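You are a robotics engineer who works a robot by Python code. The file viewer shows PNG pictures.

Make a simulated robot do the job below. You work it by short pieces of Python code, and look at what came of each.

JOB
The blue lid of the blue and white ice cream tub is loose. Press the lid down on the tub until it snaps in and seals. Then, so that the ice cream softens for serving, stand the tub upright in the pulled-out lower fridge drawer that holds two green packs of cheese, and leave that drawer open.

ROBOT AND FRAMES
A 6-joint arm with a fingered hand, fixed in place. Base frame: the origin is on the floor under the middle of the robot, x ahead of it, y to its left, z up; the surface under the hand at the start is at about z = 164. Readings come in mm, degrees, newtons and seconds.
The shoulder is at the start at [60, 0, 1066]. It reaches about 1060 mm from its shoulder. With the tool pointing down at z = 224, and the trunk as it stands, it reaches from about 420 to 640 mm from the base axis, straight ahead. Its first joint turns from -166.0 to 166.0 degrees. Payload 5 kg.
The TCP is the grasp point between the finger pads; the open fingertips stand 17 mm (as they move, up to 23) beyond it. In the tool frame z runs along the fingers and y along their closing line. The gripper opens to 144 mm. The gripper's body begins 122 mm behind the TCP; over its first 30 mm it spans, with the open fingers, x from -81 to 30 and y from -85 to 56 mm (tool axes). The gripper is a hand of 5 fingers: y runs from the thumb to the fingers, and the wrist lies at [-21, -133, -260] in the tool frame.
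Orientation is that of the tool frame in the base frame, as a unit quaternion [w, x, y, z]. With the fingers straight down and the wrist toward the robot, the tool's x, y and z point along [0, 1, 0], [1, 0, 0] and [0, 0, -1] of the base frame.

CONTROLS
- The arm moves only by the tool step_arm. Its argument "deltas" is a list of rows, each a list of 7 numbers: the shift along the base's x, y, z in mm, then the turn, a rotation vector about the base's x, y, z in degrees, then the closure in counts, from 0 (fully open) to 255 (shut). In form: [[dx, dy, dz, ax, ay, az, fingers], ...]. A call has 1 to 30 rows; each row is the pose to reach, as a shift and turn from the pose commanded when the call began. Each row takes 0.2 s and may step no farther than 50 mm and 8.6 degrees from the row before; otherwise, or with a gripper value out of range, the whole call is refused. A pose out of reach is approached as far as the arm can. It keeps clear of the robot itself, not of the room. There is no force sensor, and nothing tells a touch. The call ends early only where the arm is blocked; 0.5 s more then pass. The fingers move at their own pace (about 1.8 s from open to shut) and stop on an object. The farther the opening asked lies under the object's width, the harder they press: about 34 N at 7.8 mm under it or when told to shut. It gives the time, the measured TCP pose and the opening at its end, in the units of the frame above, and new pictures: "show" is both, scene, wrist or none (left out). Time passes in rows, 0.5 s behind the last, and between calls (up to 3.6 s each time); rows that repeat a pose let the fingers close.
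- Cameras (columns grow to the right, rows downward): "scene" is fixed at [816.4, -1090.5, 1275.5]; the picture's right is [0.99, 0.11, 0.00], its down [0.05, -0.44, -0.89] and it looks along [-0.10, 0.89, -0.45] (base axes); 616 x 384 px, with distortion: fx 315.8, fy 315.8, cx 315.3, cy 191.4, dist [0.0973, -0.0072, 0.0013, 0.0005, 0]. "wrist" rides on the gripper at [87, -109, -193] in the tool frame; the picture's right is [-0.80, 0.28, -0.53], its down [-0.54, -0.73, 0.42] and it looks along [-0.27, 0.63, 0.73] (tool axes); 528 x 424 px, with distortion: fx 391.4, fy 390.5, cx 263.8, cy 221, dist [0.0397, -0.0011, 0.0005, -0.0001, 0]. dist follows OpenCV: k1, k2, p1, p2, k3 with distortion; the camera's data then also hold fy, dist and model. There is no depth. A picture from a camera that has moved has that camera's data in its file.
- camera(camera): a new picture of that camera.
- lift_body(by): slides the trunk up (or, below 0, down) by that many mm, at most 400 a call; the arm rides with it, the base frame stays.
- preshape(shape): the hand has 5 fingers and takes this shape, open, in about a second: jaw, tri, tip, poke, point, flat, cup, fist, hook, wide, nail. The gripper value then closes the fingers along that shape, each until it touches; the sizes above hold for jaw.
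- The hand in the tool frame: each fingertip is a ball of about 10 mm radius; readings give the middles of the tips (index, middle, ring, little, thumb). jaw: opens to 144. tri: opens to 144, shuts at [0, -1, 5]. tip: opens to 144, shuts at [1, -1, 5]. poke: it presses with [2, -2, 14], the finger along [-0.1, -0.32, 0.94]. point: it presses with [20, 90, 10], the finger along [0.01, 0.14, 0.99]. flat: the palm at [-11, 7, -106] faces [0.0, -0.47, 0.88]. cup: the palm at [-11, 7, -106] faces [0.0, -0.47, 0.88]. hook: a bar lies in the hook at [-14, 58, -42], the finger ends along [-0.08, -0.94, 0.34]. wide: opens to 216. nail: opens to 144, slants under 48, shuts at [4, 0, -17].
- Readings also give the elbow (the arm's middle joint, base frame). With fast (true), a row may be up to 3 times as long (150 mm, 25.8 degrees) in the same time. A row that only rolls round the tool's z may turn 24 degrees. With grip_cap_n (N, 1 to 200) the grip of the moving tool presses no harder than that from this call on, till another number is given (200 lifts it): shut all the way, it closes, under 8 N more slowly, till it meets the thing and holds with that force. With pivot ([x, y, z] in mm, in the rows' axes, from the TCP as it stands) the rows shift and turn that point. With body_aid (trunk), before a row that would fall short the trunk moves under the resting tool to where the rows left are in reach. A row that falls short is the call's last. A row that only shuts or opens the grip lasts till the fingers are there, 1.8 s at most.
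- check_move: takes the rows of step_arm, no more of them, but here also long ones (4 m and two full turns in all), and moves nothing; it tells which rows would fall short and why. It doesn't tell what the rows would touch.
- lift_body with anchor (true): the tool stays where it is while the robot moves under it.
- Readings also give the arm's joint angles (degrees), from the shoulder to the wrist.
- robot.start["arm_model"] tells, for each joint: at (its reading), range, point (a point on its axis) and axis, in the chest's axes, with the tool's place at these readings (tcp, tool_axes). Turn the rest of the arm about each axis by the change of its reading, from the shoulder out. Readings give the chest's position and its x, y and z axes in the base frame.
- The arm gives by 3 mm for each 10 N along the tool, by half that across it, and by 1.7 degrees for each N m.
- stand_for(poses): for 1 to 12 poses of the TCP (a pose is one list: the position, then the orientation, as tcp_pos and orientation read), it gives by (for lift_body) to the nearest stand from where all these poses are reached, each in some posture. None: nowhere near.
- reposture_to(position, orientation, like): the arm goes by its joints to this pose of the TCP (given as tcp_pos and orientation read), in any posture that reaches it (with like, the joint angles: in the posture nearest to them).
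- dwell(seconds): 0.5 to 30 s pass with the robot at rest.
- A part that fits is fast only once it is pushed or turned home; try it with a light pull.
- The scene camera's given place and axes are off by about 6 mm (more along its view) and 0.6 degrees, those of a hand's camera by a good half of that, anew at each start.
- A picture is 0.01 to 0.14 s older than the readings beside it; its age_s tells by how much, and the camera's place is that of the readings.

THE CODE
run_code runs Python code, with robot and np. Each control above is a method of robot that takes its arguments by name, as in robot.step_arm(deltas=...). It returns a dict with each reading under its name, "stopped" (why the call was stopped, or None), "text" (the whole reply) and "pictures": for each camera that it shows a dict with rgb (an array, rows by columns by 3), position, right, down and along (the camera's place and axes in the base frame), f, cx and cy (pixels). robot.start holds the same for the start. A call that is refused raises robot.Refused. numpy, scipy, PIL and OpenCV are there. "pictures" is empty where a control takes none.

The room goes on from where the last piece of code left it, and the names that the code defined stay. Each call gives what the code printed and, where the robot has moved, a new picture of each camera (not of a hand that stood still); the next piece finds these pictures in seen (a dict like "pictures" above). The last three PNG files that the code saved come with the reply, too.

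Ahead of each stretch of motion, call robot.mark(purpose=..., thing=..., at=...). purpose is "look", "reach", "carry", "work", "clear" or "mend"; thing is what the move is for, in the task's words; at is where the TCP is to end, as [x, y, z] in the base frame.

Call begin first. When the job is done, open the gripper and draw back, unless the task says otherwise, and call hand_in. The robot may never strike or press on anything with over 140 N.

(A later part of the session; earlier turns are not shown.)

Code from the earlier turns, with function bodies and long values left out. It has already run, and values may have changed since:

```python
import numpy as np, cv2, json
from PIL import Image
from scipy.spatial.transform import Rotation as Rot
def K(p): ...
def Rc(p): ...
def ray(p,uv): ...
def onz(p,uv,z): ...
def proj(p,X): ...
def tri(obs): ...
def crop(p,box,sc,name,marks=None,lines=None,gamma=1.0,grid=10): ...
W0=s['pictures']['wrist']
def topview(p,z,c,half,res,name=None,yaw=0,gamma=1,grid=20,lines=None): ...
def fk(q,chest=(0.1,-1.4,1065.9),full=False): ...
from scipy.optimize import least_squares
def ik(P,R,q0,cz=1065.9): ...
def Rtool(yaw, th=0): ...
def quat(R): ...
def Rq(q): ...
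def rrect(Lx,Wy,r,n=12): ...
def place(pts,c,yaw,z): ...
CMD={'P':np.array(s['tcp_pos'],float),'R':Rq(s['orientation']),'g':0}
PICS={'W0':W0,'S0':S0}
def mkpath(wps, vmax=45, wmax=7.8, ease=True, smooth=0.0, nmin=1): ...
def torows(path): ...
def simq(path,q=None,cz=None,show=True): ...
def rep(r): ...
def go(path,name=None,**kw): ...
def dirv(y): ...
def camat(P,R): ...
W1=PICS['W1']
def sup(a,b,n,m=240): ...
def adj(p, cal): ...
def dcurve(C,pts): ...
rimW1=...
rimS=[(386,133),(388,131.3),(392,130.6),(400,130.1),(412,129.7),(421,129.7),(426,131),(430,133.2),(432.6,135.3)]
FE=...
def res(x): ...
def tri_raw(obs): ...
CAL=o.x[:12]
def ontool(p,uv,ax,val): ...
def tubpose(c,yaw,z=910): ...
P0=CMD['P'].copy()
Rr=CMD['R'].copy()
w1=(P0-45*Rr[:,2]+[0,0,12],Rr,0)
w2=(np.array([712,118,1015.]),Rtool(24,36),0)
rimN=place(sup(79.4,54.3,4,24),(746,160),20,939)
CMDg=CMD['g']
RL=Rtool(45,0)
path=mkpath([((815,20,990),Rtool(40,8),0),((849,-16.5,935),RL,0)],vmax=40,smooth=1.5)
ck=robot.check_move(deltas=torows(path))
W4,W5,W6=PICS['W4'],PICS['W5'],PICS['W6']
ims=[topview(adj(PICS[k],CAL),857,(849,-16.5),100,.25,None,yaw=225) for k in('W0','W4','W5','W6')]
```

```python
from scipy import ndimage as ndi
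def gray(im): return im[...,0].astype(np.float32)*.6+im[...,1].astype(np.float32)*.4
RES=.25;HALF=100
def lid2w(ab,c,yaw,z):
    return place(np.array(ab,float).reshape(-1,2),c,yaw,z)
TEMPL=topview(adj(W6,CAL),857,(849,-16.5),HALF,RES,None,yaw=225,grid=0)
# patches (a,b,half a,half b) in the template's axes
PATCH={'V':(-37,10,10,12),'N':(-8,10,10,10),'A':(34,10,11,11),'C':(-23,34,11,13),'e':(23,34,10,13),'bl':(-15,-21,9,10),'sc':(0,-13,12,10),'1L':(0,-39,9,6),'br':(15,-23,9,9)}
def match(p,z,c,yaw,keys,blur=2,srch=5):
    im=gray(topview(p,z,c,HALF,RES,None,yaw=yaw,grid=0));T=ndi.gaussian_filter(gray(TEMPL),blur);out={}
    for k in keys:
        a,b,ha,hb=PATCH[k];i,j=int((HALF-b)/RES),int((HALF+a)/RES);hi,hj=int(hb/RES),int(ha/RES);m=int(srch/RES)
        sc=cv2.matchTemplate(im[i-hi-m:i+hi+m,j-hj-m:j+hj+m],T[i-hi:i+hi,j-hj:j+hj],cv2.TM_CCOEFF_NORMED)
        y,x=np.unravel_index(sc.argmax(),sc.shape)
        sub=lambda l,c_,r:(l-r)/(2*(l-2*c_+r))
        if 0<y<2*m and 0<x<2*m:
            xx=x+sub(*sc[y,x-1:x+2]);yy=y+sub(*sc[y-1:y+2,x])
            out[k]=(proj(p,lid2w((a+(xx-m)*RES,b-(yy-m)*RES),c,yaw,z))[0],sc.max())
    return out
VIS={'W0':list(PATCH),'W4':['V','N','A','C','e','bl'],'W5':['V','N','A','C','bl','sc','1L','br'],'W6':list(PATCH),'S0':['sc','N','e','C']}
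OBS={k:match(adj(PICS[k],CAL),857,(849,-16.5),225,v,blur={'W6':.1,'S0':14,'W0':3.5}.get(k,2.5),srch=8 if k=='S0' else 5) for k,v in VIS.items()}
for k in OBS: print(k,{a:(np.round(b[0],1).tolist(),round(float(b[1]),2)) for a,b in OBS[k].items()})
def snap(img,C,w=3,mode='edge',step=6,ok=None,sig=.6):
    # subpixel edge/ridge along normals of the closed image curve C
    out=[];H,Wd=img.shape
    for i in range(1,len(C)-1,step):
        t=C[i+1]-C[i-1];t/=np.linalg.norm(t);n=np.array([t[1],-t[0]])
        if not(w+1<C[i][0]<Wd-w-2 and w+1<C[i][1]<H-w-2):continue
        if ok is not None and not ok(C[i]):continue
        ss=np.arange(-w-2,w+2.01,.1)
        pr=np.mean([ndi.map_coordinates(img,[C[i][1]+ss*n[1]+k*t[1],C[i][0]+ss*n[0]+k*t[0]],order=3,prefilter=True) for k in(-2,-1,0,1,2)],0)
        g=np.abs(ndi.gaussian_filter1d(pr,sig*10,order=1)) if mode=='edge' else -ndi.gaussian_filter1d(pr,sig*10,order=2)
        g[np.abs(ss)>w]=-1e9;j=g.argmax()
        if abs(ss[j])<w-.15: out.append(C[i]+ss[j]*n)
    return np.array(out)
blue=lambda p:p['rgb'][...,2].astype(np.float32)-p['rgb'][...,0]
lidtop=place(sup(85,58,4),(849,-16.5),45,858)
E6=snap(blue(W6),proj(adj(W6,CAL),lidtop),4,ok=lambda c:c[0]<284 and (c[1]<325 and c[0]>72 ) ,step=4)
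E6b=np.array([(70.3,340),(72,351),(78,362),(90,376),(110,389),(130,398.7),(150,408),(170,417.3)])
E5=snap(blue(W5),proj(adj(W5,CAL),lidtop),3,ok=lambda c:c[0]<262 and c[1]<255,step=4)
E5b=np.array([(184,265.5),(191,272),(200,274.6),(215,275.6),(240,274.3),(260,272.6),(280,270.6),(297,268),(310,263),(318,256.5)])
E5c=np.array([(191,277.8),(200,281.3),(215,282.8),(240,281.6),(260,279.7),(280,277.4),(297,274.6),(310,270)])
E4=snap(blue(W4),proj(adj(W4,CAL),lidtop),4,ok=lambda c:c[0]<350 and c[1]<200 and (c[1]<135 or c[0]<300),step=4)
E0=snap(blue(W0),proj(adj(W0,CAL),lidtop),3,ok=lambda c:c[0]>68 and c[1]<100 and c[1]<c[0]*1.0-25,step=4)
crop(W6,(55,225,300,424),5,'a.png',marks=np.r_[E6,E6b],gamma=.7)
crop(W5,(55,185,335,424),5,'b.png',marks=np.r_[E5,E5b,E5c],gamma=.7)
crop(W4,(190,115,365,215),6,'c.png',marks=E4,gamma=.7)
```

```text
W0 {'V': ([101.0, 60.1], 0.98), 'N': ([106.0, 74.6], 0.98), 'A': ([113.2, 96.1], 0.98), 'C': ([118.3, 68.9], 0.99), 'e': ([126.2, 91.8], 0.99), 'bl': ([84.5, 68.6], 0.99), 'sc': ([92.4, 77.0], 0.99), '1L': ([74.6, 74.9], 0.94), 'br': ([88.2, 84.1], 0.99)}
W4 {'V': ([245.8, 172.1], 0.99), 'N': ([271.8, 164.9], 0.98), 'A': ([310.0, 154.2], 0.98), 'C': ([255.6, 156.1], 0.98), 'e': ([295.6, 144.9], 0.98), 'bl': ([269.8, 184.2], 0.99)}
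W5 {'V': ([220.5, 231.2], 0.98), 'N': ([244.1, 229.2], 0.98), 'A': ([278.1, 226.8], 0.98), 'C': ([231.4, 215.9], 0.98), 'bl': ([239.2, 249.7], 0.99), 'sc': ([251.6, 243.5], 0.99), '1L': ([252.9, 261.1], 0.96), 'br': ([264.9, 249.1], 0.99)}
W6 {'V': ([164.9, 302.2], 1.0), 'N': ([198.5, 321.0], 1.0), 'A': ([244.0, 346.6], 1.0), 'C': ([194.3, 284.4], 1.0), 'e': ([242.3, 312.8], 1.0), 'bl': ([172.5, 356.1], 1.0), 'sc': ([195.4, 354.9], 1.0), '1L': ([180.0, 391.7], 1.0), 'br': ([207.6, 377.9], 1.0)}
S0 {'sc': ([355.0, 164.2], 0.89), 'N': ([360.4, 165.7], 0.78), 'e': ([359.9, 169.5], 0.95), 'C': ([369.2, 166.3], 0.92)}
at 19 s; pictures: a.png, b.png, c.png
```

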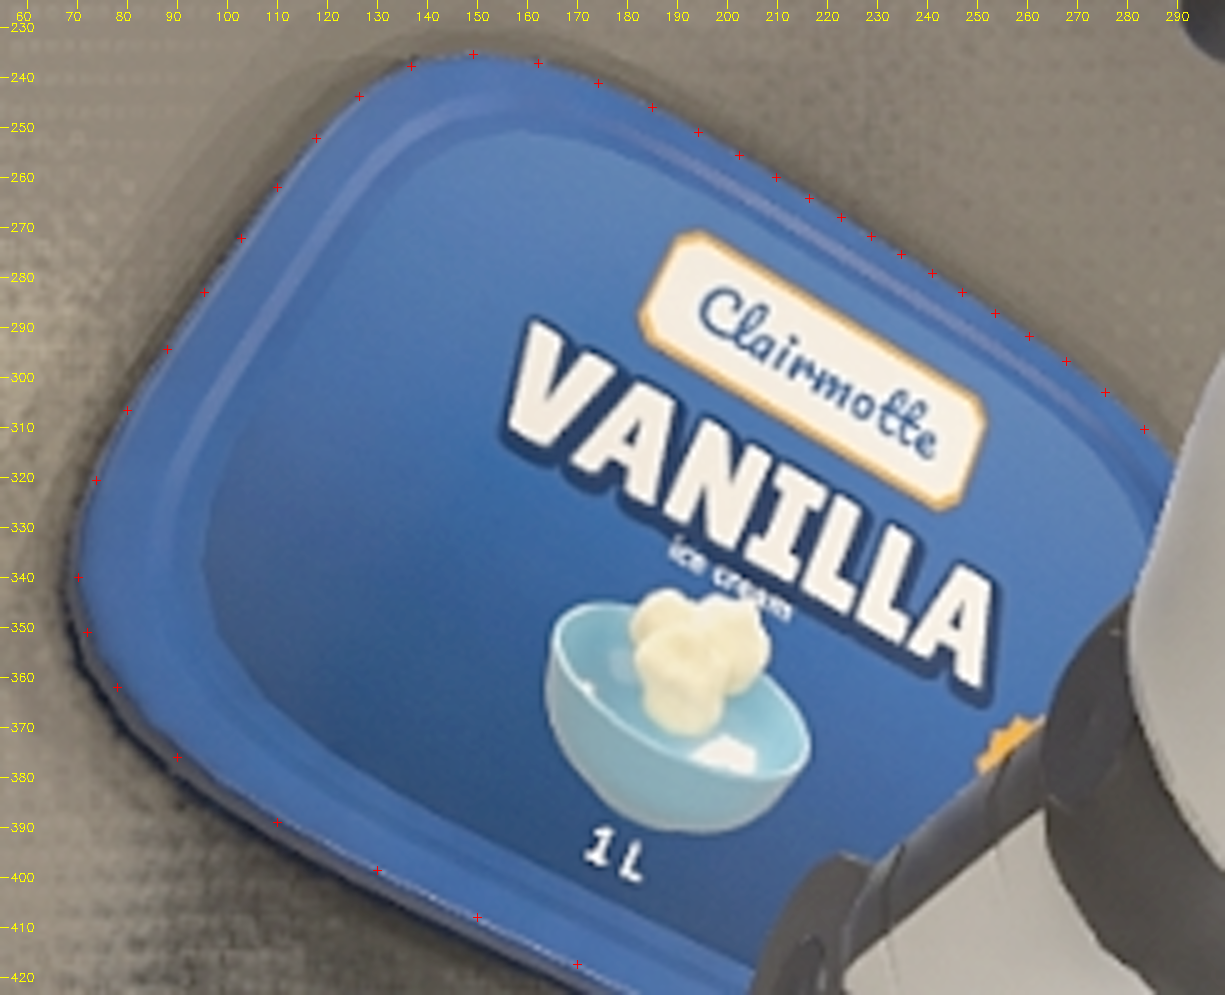

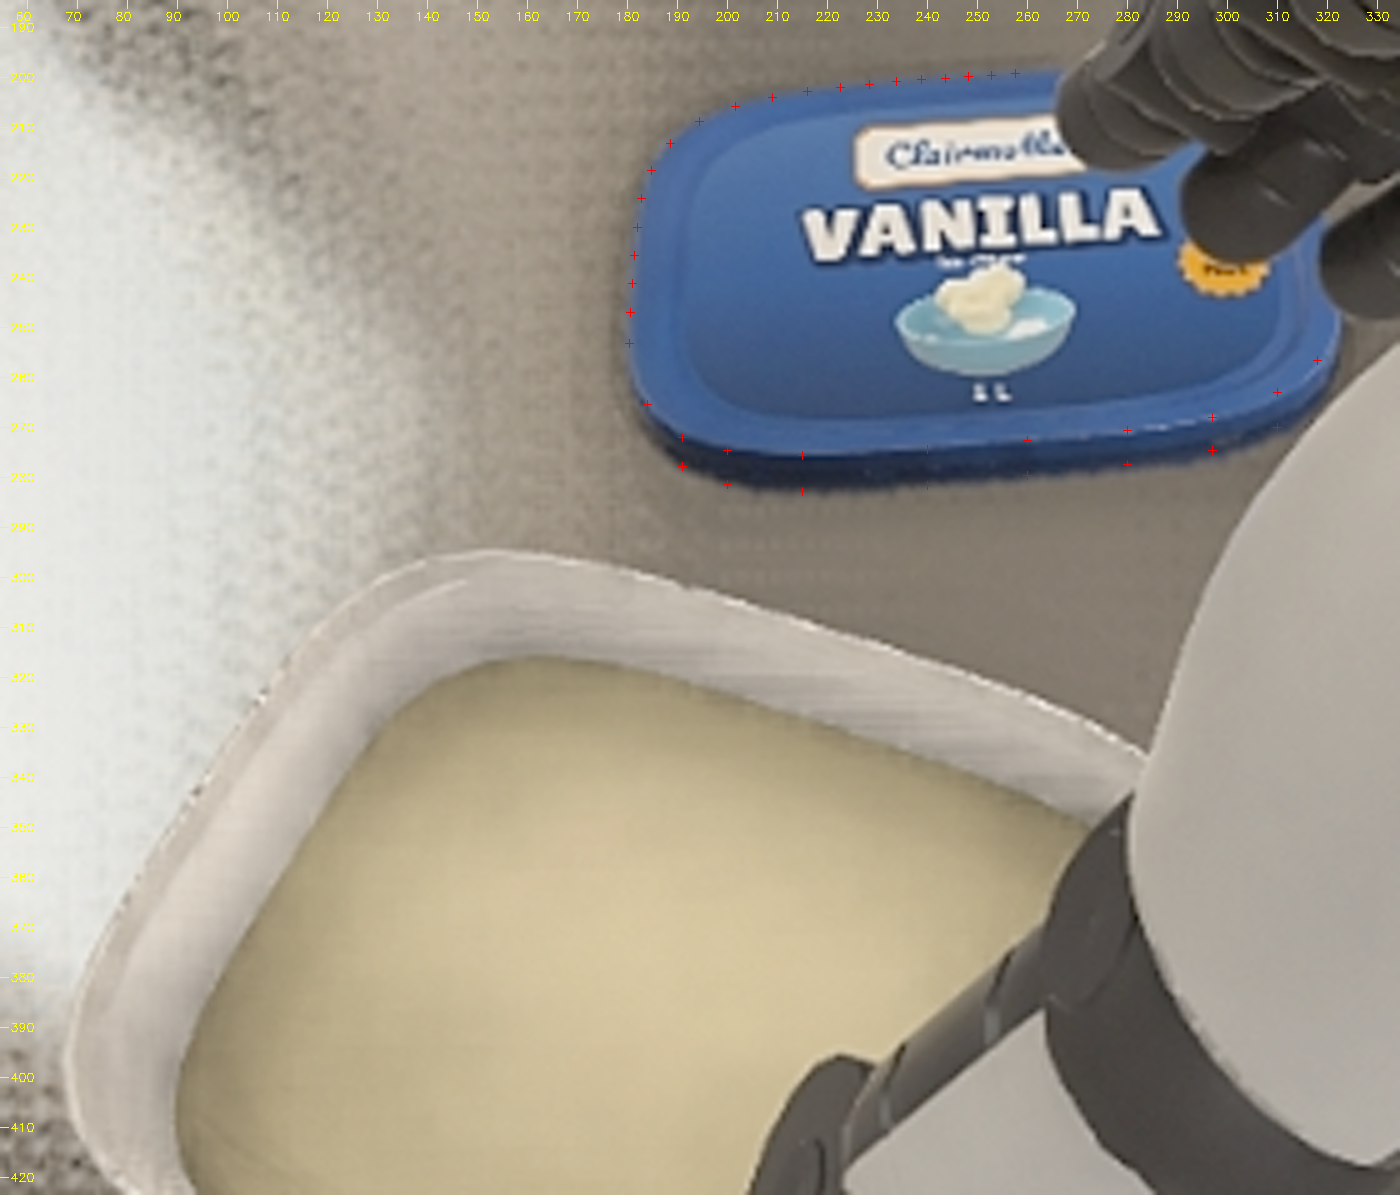

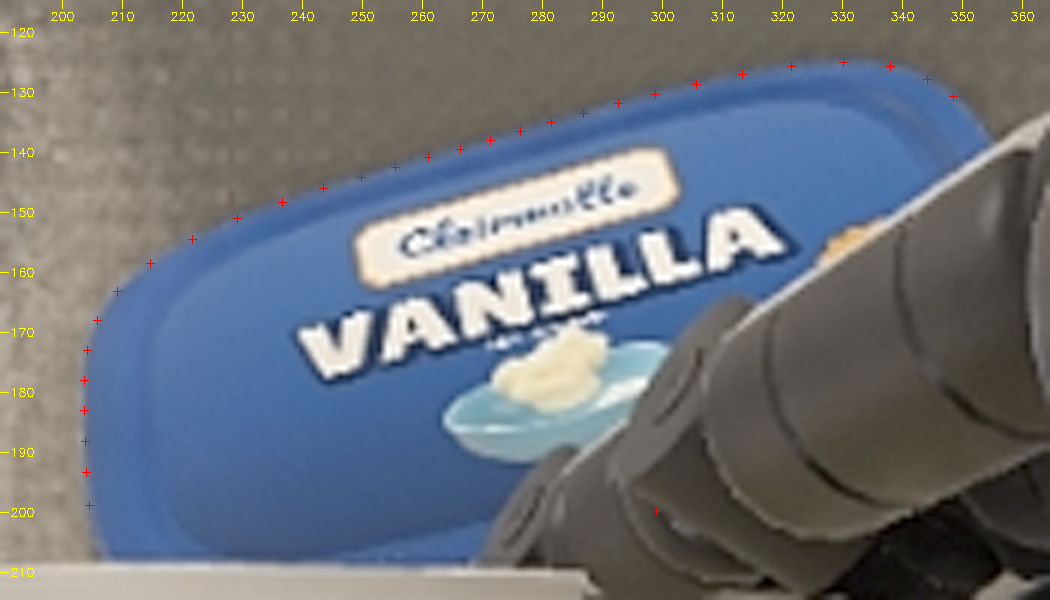

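```python
E4=np.array([e for e in E4 if not(e[0]>290 and e[1]>180)])
gr=lambda p:p['rgb'].astype(np.float32).mean(-1)
rimW5=np.array([(68.3,397),(71,381),(80,366),(92,346),(105,327),(118,311),(131,300.3),(145,295.5),(158,295.3),(175,298),(192,302.3),(215,309.3),(240,317.5),(262,325),(278,332.7),(70,411),(75,420)])
rimS5=np.array([(312,129.7),(315,127.7),(321,126.7),(330,126),(340,125.7),(347,125.8),(351,127.3),(354,130.2)])
KEYS=['W0','W1','W4','W5','W6'];PN=list(PATCH)
TIPS=[('S1',0,(385.0,121.6)),('S1',1,(380.5,127.5)),('S1',2,(374.3,131.4)),('S1',3,(363.8,130.6)),('S0',4,(181.5,80.3)),('S6',4,(343.4,139.7)),('S5',0,(333.8,115.3)),('S5',3,(313.8,121.5))]
def unpack(x):
    d={};i=0
    for k,n in (('cal',12),('pert',6*len(KEYS)),('lid',9),('pat',2*len(PN)),('rim',4),('t1',3),('t2',3)):
        d[k]=x[i:i+n];i+=n
    return d
def camk(k,d):
    cal=d['cal'].copy()
    if k in KEYS: cal[6:]+=d['pert'][6*KEYS.index(k):][:6]
    return adj(PICS[k],cal)
def res2(x,verbose=False):
    d=unpack(x);cal=d['cal'];C={k:camk(k,d) for k in KEYS+['S0','S1','S5','S6']}
    r={'cal':np.r_[cal[:3]/4,cal[3:6]/.4,cal[6:9]/2,cal[9:12]/.25],'pert':(d['pert'].reshape(-1,6)/[.6,.6,.6,.08,.08,.08]).ravel()}
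    cx,cy,yaw,zp,zt,zb,a,b,n=d['lid']
    pw=lid2w(d['pat'],(cx,cy),yaw+180,zp)
    for k in OBS: r['p'+k]=np.ravel([proj(C[k],pw[PN.index(q)])-v[0] for q,v in OBS[k].items()])/(.5 if k=='S0' else .25)
    top=place(sup(a,b,n),(cx,cy),yaw,zt)
    for k,E in (('W6',np.r_[E6,E6b]),('W5',np.r_[E5,E5b]),('W4',E4),('W0',E0)): r['e'+k]=dcurve(proj(C[k],top),E)/.7
    r['bot']=dcurve(proj(C['W5'],place(sup(a,b,n),(cx,cy),yaw,zb)),E5c)/.7
    z,ra,rb,rn=d['rim']
    r1=place(sup(ra,rb,rn),d['t1'][:2],d['t1'][2],z);r2=place(sup(ra,rb,rn),d['t2'][:2],d['t2'][2],z)
    r['r1']=dcurve(proj(C['W1'],r1),rimW1)/.7;r['r1s']=dcurve(proj(C['S0'],r1),rimS)/.6
    r['r2']=dcurve(proj(C['W5'],r2),rimW5)/.7;r['r2s']=dcurve(proj(C['S5'],r2),rimS5)/.6
    r['fe']=np.concatenate([np.ravel(tri_raw([(C[k],uv) for k,uv in f])[1])/.6 for f in FE])
    r['tips']=np.concatenate([(proj(C[k],C[k]['tcp']+C[k]['Rt']@C[k]['tips'][i])-uv)/.8 for k,i,uv in TIPS])
    if verbose:
        for k,v in r.items(): print(k,len(v),np.sqrt(np.mean(v**2)).round(2))
    return np.concatenate(list(r.values()))
x0=np.r_[CAL,np.zeros(6*len(KEYS)),849,-16.5,45,857,858,847,85,58,4,np.ravel([PATCH[k][:2] for k in PN]),939,79.4,54.3,4,1035.6,115.5,13.3,746,160,20]
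o2=least_squares(res2,x0,loss='soft_l1',f_scale=2)
D=unpack(o2.x);SD=unpack(np.sqrt(np.diag(np.linalg.inv(o2.jac.T@o2.jac))))
for k in D: print(k,D[k],'\n  +-',SD[k])
_=res2(o2.x,True);CAL=D['cal']
```

```text
cal [-1.24 -2.55  1.13  0.33  0.24 -0.05  1.04 -0.09 -1.84 -0.16 -0.1   0.11] 
  +- [3.33 2.7  3.15 0.17 0.14 0.17 1.07 1.42 1.2  0.12 0.13 0.13]
pert [ 0.09  0.01 -0.06 -0.02  0.01 -0.01  0.14 -0.05 -0.07 -0.    0.01 -0.01  0.19  0.37 -0.15 -0.03  0.01 -0.01 -0.55 -0.09  0.05  0.02 -0.05  0.06  0.17 -0.25
  0.09  0.02  0.01 -0.01] 
  +- [0.58 0.58 0.57 0.07 0.07 0.07 0.55 0.6  0.58 0.08 0.08 0.08 0.53 0.57 0.54 0.07 0.07 0.07 0.56 0.52 0.53 0.07 0.07 0.08 0.55 0.53 0.53 0.07 0.07 0.07]
lid [850.94 -15.98  45.29 856.1  856.95 842.18  84.31  58.04   4.02] 
  +- [0.87 1.12 0.27 0.96 1.05 1.2  0.41 0.25 0.06]
pat [-36.3    8.34  -7.01   8.22  35.41   7.95 -22.04  32.49  24.46  32.24 -14.26 -22.99   0.93 -15.02   0.76 -41.21  16.05 -25.17] 
  +- [0.34 0.26 0.33 0.27 0.35 0.33 0.34 0.28 0.36 0.33 0.36 0.27 0.36 0.28 0.4  0.3  0.37 0.31]
rim [937.69  80.25  54.99   3.99] 
  +- [1.29 0.57 0.37 0.08]
t1 [1038.04  116.02   13.31] 
  +- [1.53 1.35 0.3 ]
t2 [747.98 159.8   21.22] 
  +- [1.08 1.21 0.41]
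cal 12 0.54
pert 30 0.34
pW0 18 0.35
pW4 12 0.26
pW5 16 0.18
pW6 18 0.22
pS0 8 0.58
eW6 35 0.53
eW5 30 0.35
eW4 30 0.35
eW0 24 0.27
bot 8 0.41
r1 31 0.33
r1s 9 0.46
r2 17 0.55
r2s 8 0.43
fe 28 0.3
tips 16 0.3
at 19 s; pictures: none, as the robot has not moved
```

```python
CK={k:camk(k,D) for k in PICS}
crop(W6,(60,330,200,424),10,'a.png',gamma=.5,lines=None)
def edgeline(k,p0,p1,w=3,mode='edge',n=12):
    C=np.linspace(p0,p1,n+2);return snap(gr(PICS[k]),C,w,mode,1)
EL={'W0':edgeline('W0',(5,199.5),(135,186.5),2.5,'ridge'),'W5':edgeline('W5',(461,346),(496,417),3,'ridge'),'W6':edgeline('W6',(384,390),(383.3,420),3,'ridge',6),'S0':edgeline('S0',(400,222.5),(600,316),2.5,'ridge',20),'S0b':edgeline('S0',(230,140),(300,174),2.5,'ridge',8)}
EL2={'W5':edgeline('W5',(308,5),(360,128),3),'W6':edgeline('W6',(409.5,5),(402.5,112),3),'W4':edgeline('W4',(348,8),(450,115),3),'W1':edgeline('W1',(268,4),(415,115),3)}
U=dirv(-43);N=dirv(47)
for z in (846,850,854):
    print('z',z)
    for k,E in list(EL.items())+list(EL2.items()):
        X=onz(CK[k[:2]],E,z);print('  ',k,'u',np.round(X@U)[[0,-1]],'n',np.round(X@N,1))
crop(W1,(195,300,275,424),9,'b.png',gamma=.7)
```

```text
z 846
   W0 u [471. 611.] n [373.6 373.1 373.2 373.5 373.7 373.2 373.  373.2 373.7 373.3 373.  373. ]
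   W5 u [465. 411.] n [373.8 373.8 373.8 373.9 374.  373.9 373.9 374.1 373.8 374.  374.  374.1]
   W6 u [667. 647.] n [373.3 373.5 373.8 373.5 373.5 373.6]
   S0 u [ 983. 1322.] n [373.3 375.8 373.1 373.4 374.1 373.6 374.6 374.1 373.6 374.6 373.4 374.6 382.2 382.6 382.6 382.4 382.1 382.4 381.9 374.3]
   S0b u [ 98. 494.] n [373.5 373.9 374.3 374.6 373.5 375.2 373.5 375. ]
   W5 u [1190.  865.] n [371.2 371.9 371.6 371.5 371.5 371.6 371.8 371.9 372.  375.1]
   W6 u [1540. 1167.] n [370.4 371.7 370.3 370.5 376.7 370.7 370.3 371.  370.9 370.6 371.  371.4]
   W4 u [1000.  668.] n [354.6 368.6 372.  371.8 372.1 372.  372.2 372.1 372.5]
   W1 u [1552.  953.] n [370.3 370.  369.8 371.  370.5 371.7 371.3 371.3 371.5 371.7 372.2 371.8]
z 850
   W0 u [471. 609.] n [371.5 371.1 371.2 371.4 371.7 371.2 371.  371.2 371.6 371.3 371.  370.9]
   W5 u [464. 410.] n [375.9 376.  375.9 376.  376.1 376.  376.1 376.2 376.  376.1 376.1 376.2]
   W6 u [665. 646.] n [377.3 377.5 377.9 377.6 377.6 377.6]
   S0 u [ 986. 1323.] n [367.6 370.  367.4 367.7 368.4 367.9 368.9 368.4 367.9 368.8 367.7 368.9 376.4 376.8 376.8 376.5 376.3 376.6 376.  368.5]
   S0b u [110. 502.] n [367.8 368.2 368.5 368.8 367.8 369.4 367.8 369.3]
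   W5 u [1181.  859.] n [373.3 374.  373.8 373.6 373.7 373.7 374.  374.  374.1 377.2]
   W6 u [1526. 1158.] n [374.5 375.8 374.4 374.5 380.7 374.8 374.4 375.1 375.  374.6 375.  375.4]
   W4 u [989. 662.] n [358.2 371.9 375.3 375.  375.3 375.2 375.4 375.4 375.7]
   W1 u [1540.  947.] n [373.9 373.6 373.3 374.5 374.1 375.2 374.9 374.8 375.  375.2 375.7 375.4]
z 854
   W0 u [470. 607.] n [369.5 369.1 369.2 369.4 369.6 369.2 369.  369.2 369.6 369.2 369.  368.9]
   W5 u [462. 409.] n [378.1 378.1 378.  378.2 378.2 378.1 378.2 378.3 378.1 378.2 378.3 378.3]
   W6 u [663. 644.] n [381.3 381.6 381.9 381.6 381.6 381.7]
   S0 u [ 990. 1323.] n [361.8 364.2 361.6 361.9 362.6 362.1 363.1 362.6 362.2 363.1 361.9 363.2 370.6 371.  371.  370.7 370.5 370.8 370.2 362.8]
   S0b u [122. 510.] n [362.1 362.4 362.8 363.1 362.1 363.7 362.  363.5]
   W5 u [1171.  854.] n [375.5 376.1 375.9 375.8 375.8 375.9 376.1 376.2 376.3 379.3]
   W6 u [1511. 1149.] n [378.6 379.9 378.5 378.6 384.6 378.9 378.5 379.1 379.  378.7 379.1 379.5]
   W4 u [978. 657.] n [361.7 375.2 378.5 378.3 378.6 378.5 378.7 378.6 379. ]
   W1 u [1528.  941.] n [377.4 377.1 376.9 378.  377.6 378.7 378.4 378.3 378.6 378.8 379.2 378.9]
at 19 s; pictures: a.png, b.png
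```

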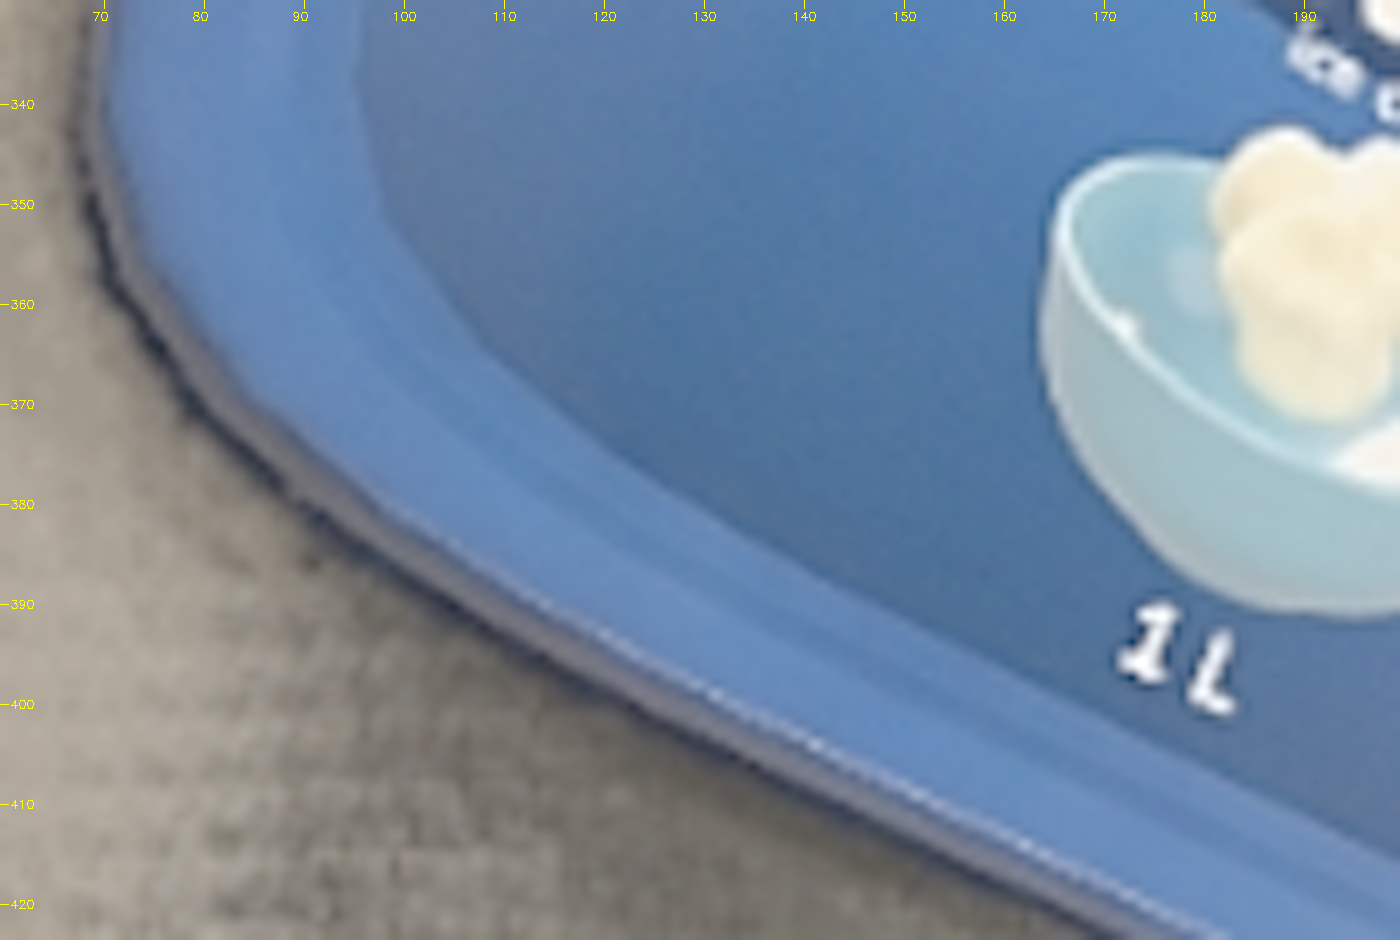

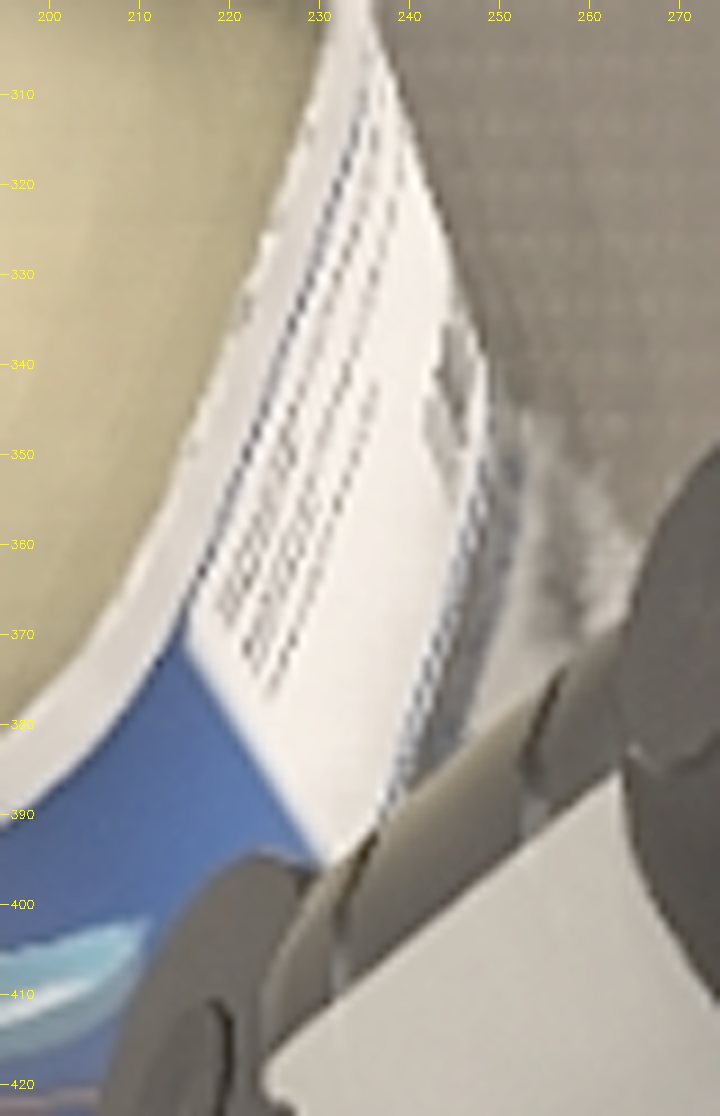

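```python
robot.mark(purpose='reach',thing='blue lid',at=[851,-16,862])
r=robot.preshape(shape='tri');rep(r);print(r['text'])
```

```text
t 20.3 stopped None tcp [849.9 -15.2 935.1] err [0.9 1.3 0.1] rot err [ 0.04 -0.11  0.03] w 140.8
 q [-5.3, 42.9, 0.0, 55.9, -51.8, 70.1, 42.4] chest [1.1, -0.3, 988.8] tips [[12.0, 81.4, 5.0], [-11.8, 82.4, 4.9], [-36.4, -11.0, -73.9], [-50.8, -12.8, -80.3], [1.4, -82.8, 3.0]]
clock: 20.3
tcp_pos: [849.9, -15.2, 935.1]
orientation: [0.0, 0.924, 0.383, 0.001]
gripper_width: 140.8
shape: tri
fingertips: [[12.0, 81.4, 5.0], [-11.8, 82.4, 4.9], [-36.4, -11.0, -73.9], [-50.8, -12.8, -80.3], [1.4, -82.8, 3.0]]
joint angles: [-5.3, 42.9, 0.0, 55.9, -51.8, 70.1, 42.4]
elbow: [329.1, 24.4, 1221.3]
trunk travel left (down, up): [-400.0, 190.0]
chest position: [1.1, -0.3, 988.8]
chest axes: [[1.0, 0.0, -0.0018], [0.0, 1.0, -0.0005], [0.0018, 0.0005, 1.0]]
at 20 s; pictures: scene, wrist
```

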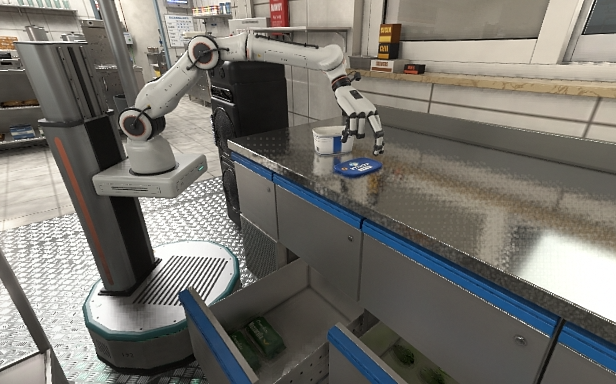

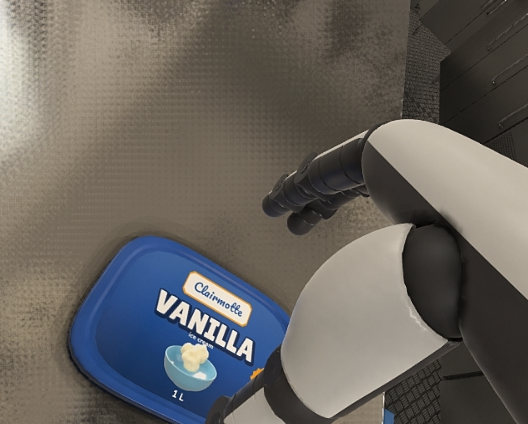

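```python
CMD['P']=CMD['P']+[1.0,0,1.0]   # mean offset of the readings from my running sum
RL=Rtool(45.3,0)@Rot.from_euler('x',-0.6,degrees=True).as_matrix()
PL=np.array([850.9,-16,860.8])
path=[(PL+[0,0,58],RL,6),(PL+[0,0,34],RL,14),(PL+[0,0,15],RL,20),(PL+[0,0,5],RL,20),(PL,RL,20),(PL,RL,255)]
robot.mark(purpose='reach',thing='blue lid',at=[float(v) for v in PL])
r=go(path,'7',grip_cap_n=9)
W7=PICS['W7']
crop(W7,(0,150,420,424),3,'a.png',grid=20,gamma=.7,lines=[proj(adj(W7,CAL),place(sup(84.3,58,4),(850.9,-16),45.3,857))])
crop(PICS['S7'],(305,115,400,190),12,'b.png',gamma=.7)
```

```text
t 22.3 stopped None tcp [851.9 -15.2 865.8] err [1.  0.8 5. ] rot err [ 0.01 -0.37  0.14] w 115.2
 q [-5.5, 44.9, 0.0, 62.9, -52.9, 60.5, 51.9] chest [0.7, -0.3, 988.8] tips [[12.0, 66.0, 5.4], [-13.6, 69.6, 5.1], [-35.3, -9.8, -78.6], [-50.1, -10.7, -87.9], [0.4, -71.9, 4.1]]
at 22 s; pictures: scene, wrist, a.png, b.png
```

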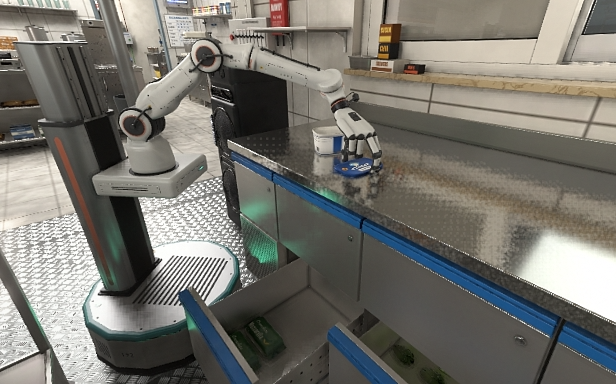

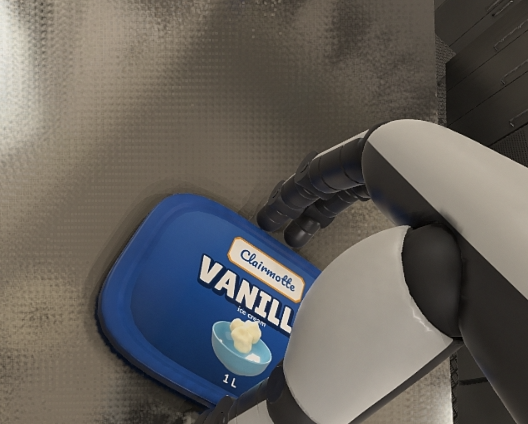

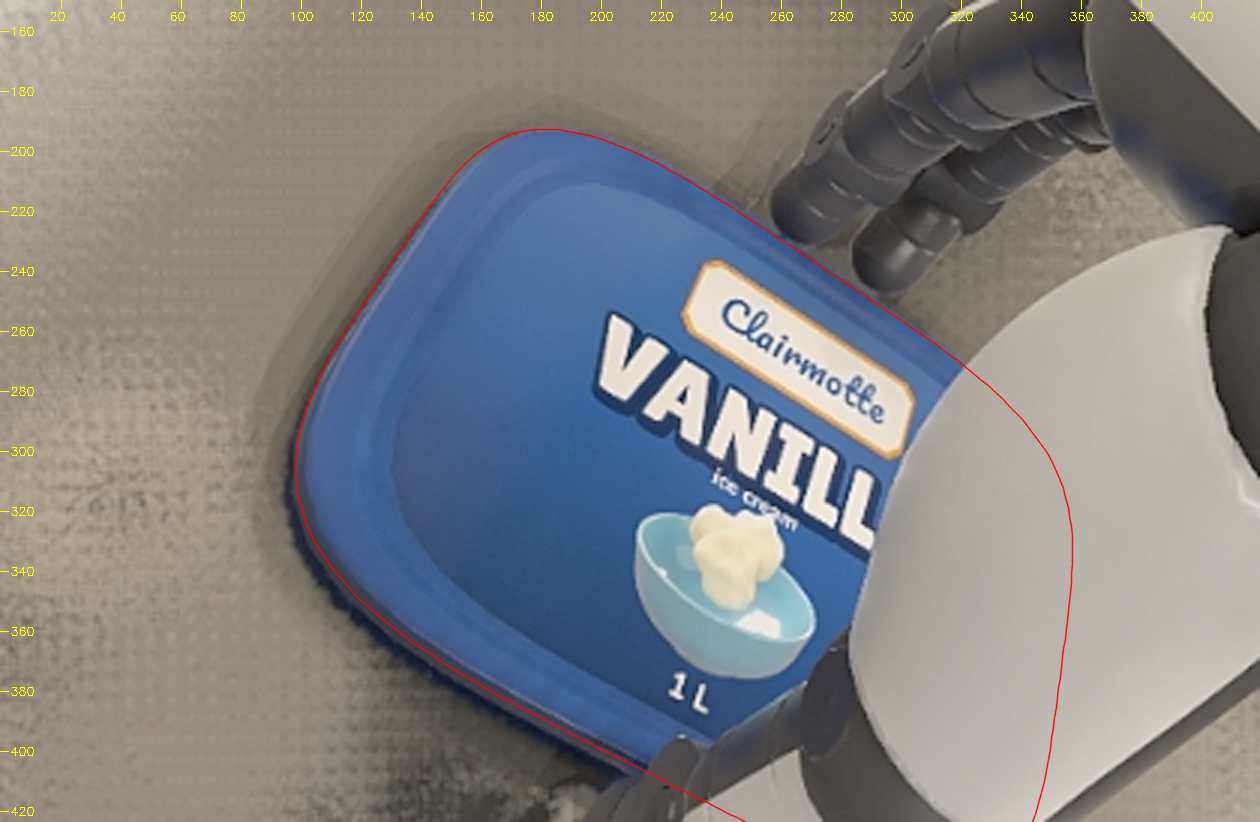

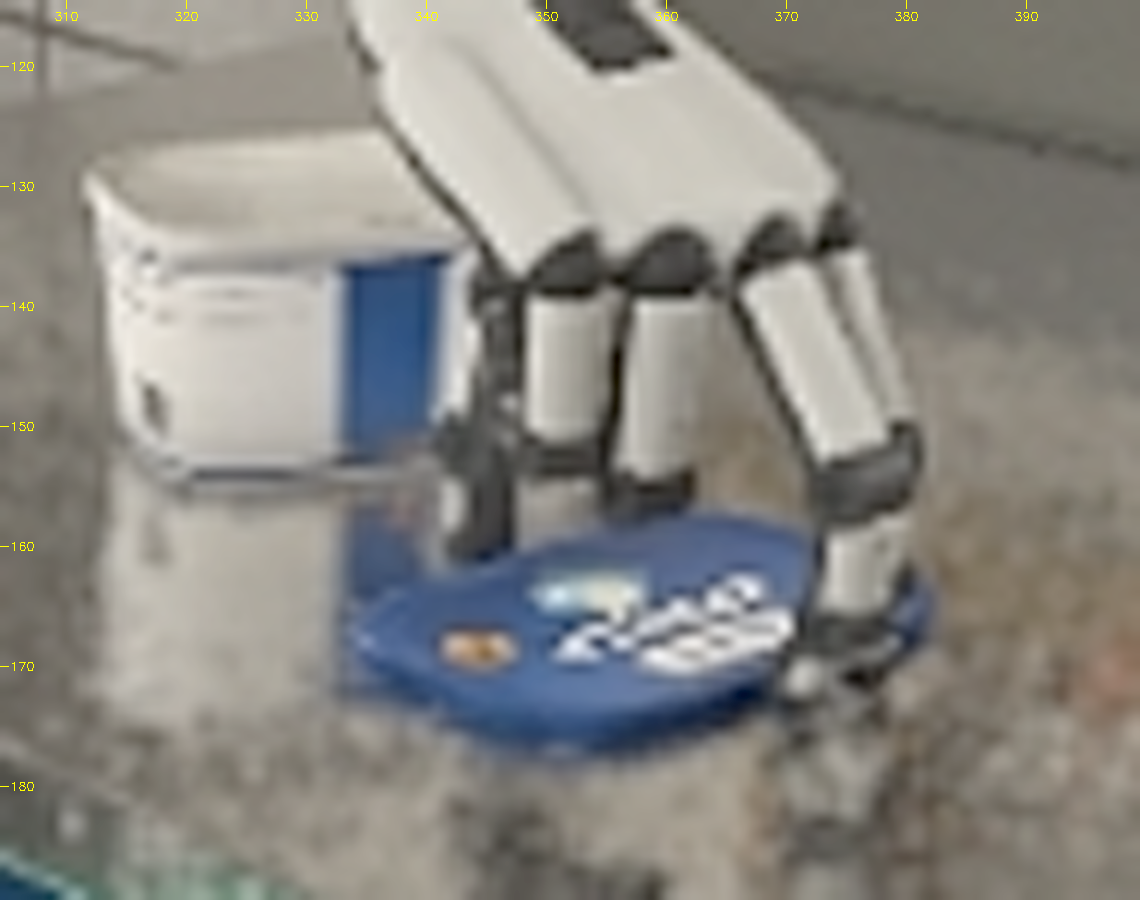

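```python
PL2=PL+[0,0,4.4]
path=[(PL+[0,0,3],RL,255),(PL2,RL,255),(PL2,RL,255),(PL2,RL,255)]
robot.mark(purpose='reach',thing='blue lid',at=[float(v) for v in PL2])
r=go(path,'8')
W8=PICS['W8']
crop(W8,(80,170,360,424),5,'a.png',grid=20,gamma=.7,lines=[proj(adj(W8,CAL),place(sup(84.3,58,4),(850.9,-16),45.3,857))])
crop(PICS['S8'],(325,135,400,190),14,'b.png',gamma=.7)
```

```text
t 23.6 stopped None tcp [851.  -14.9 866.8] err [0.1 1.1 1.6] rot err [-0.04 -0.26  0.13] w 114.0
 q [-5.5, 44.7, 0.0, 63.0, -52.9, 60.7, 51.7] chest [1.0, -0.3, 988.8] tips [[12.7, 67.6, 5.7], [-11.8, 66.7, 7.1], [-35.4, -9.2, -89.0], [-51.9, -9.1, -96.9], [-0.8, -68.3, 4.0]]
at 24 s; pictures: scene, wrist, a.png, b.png
```

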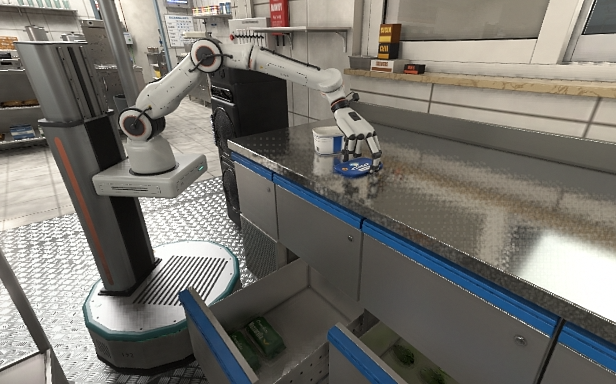

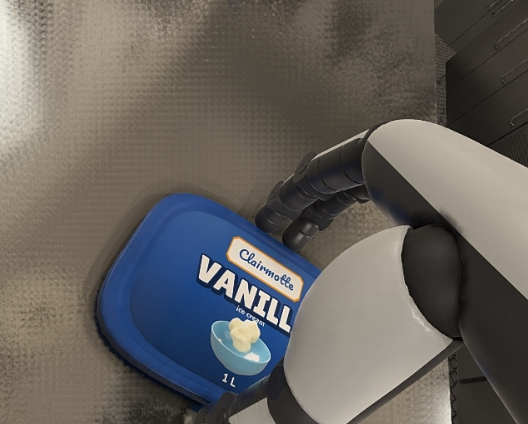

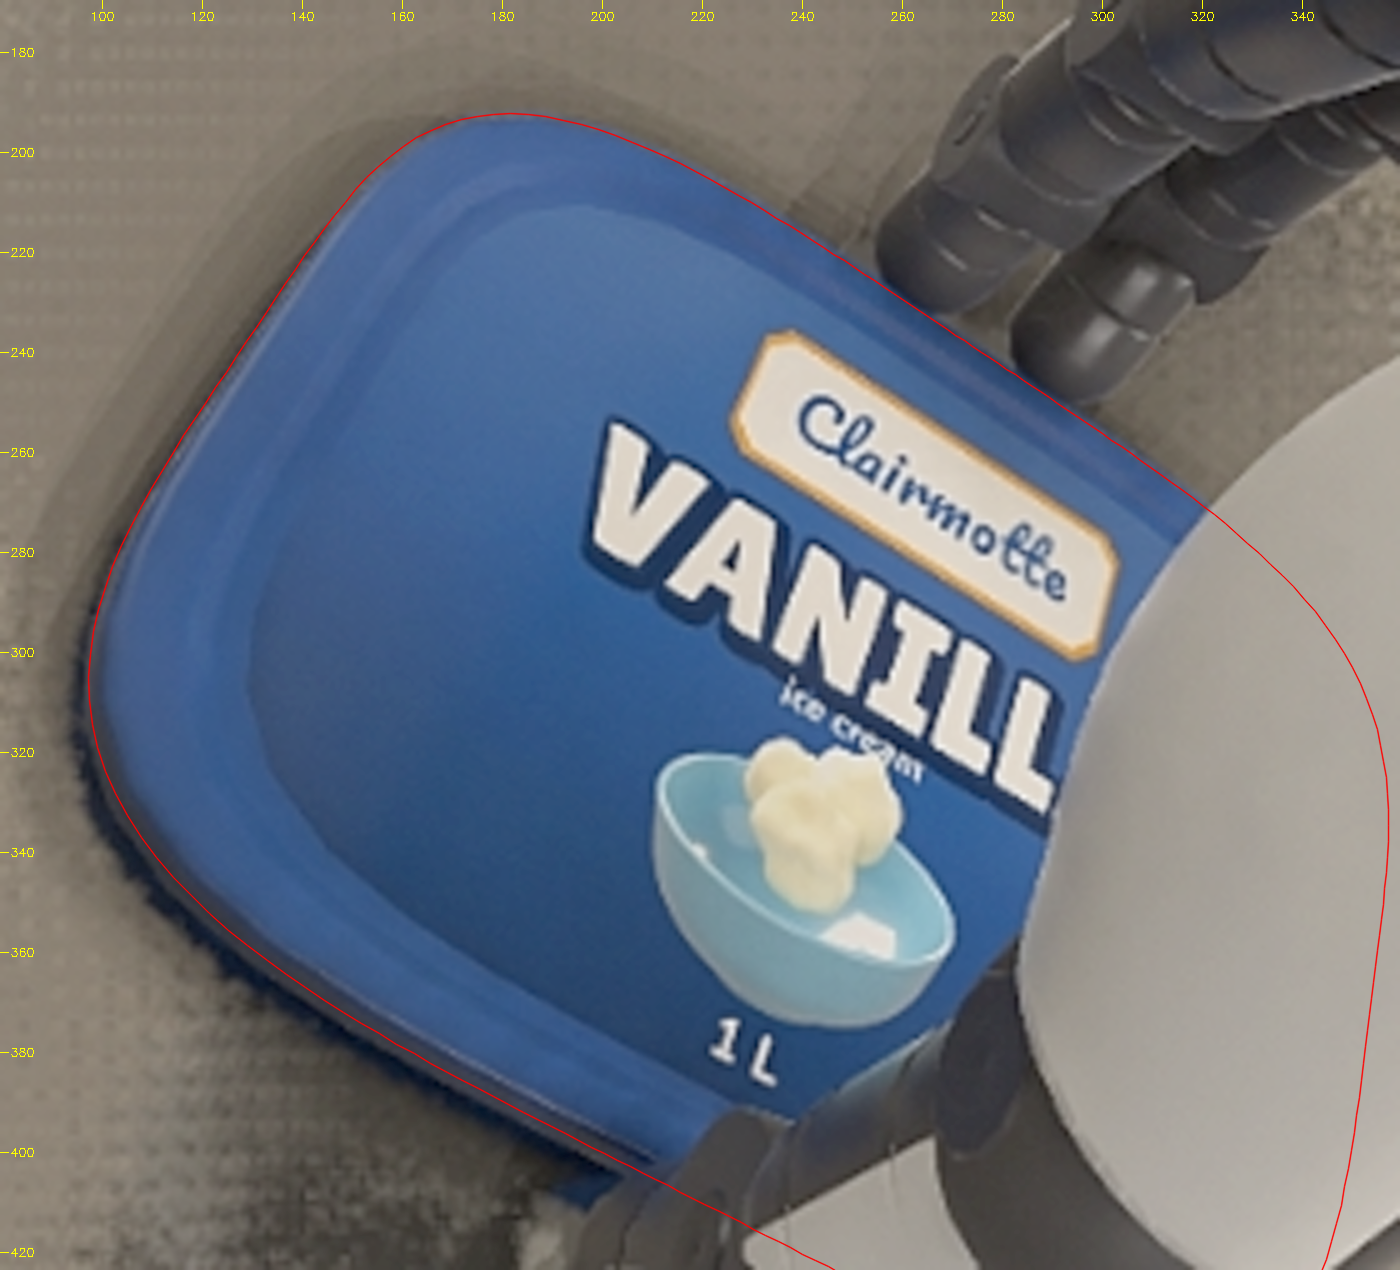

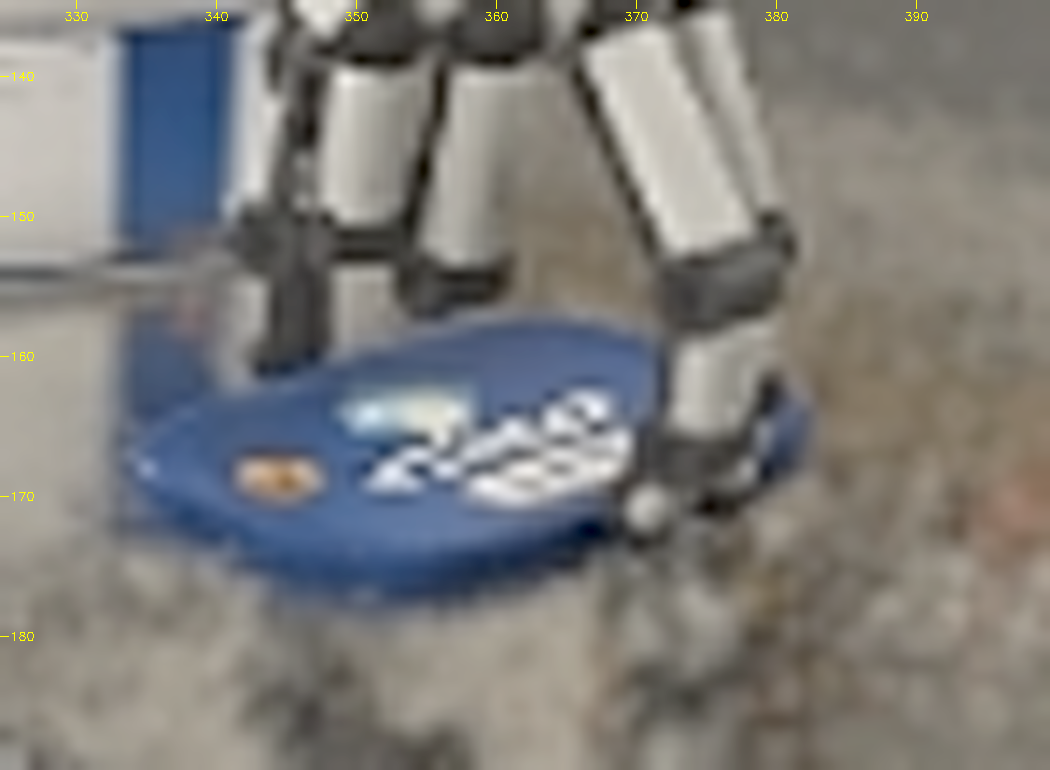

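```python
path=[(PL2+[0,0,z],RL,255) for z in (5,13,22,32)]
robot.mark(purpose='carry',thing='blue lid',at=[748,160,950])
r=go(path,'9')
W9=PICS['W9']
crop(W9,(80,170,360,424),5,'a.png',grid=20,gamma=.7,lines=[proj(adj(W8,CAL),place(sup(84.3,58,4),(850.9,-16),45.3,857))])
crop(PICS['S9'],(325,125,400,190),14,'b.png',gamma=.7)
```

```text
t 24.9 stopped None tcp [850.8 -14.5 898.2] err [-0.1  1.5  1. ] rot err [0.09 0.04 0.09] w 87.5
 q [-5.4, 43.5, 0.0, 60.4, -52.1, 64.5, 47.6] chest [1.1, -0.3, 988.8] tips [[12.2, 55.4, 4.5], [-11.3, 53.4, 6.8], [-36.0, -9.4, -78.2], [-52.9, -12.1, -87.8], [0.1, -53.7, 3.7]]
at 25 s; pictures: scene, wrist, a.png, b.png
```

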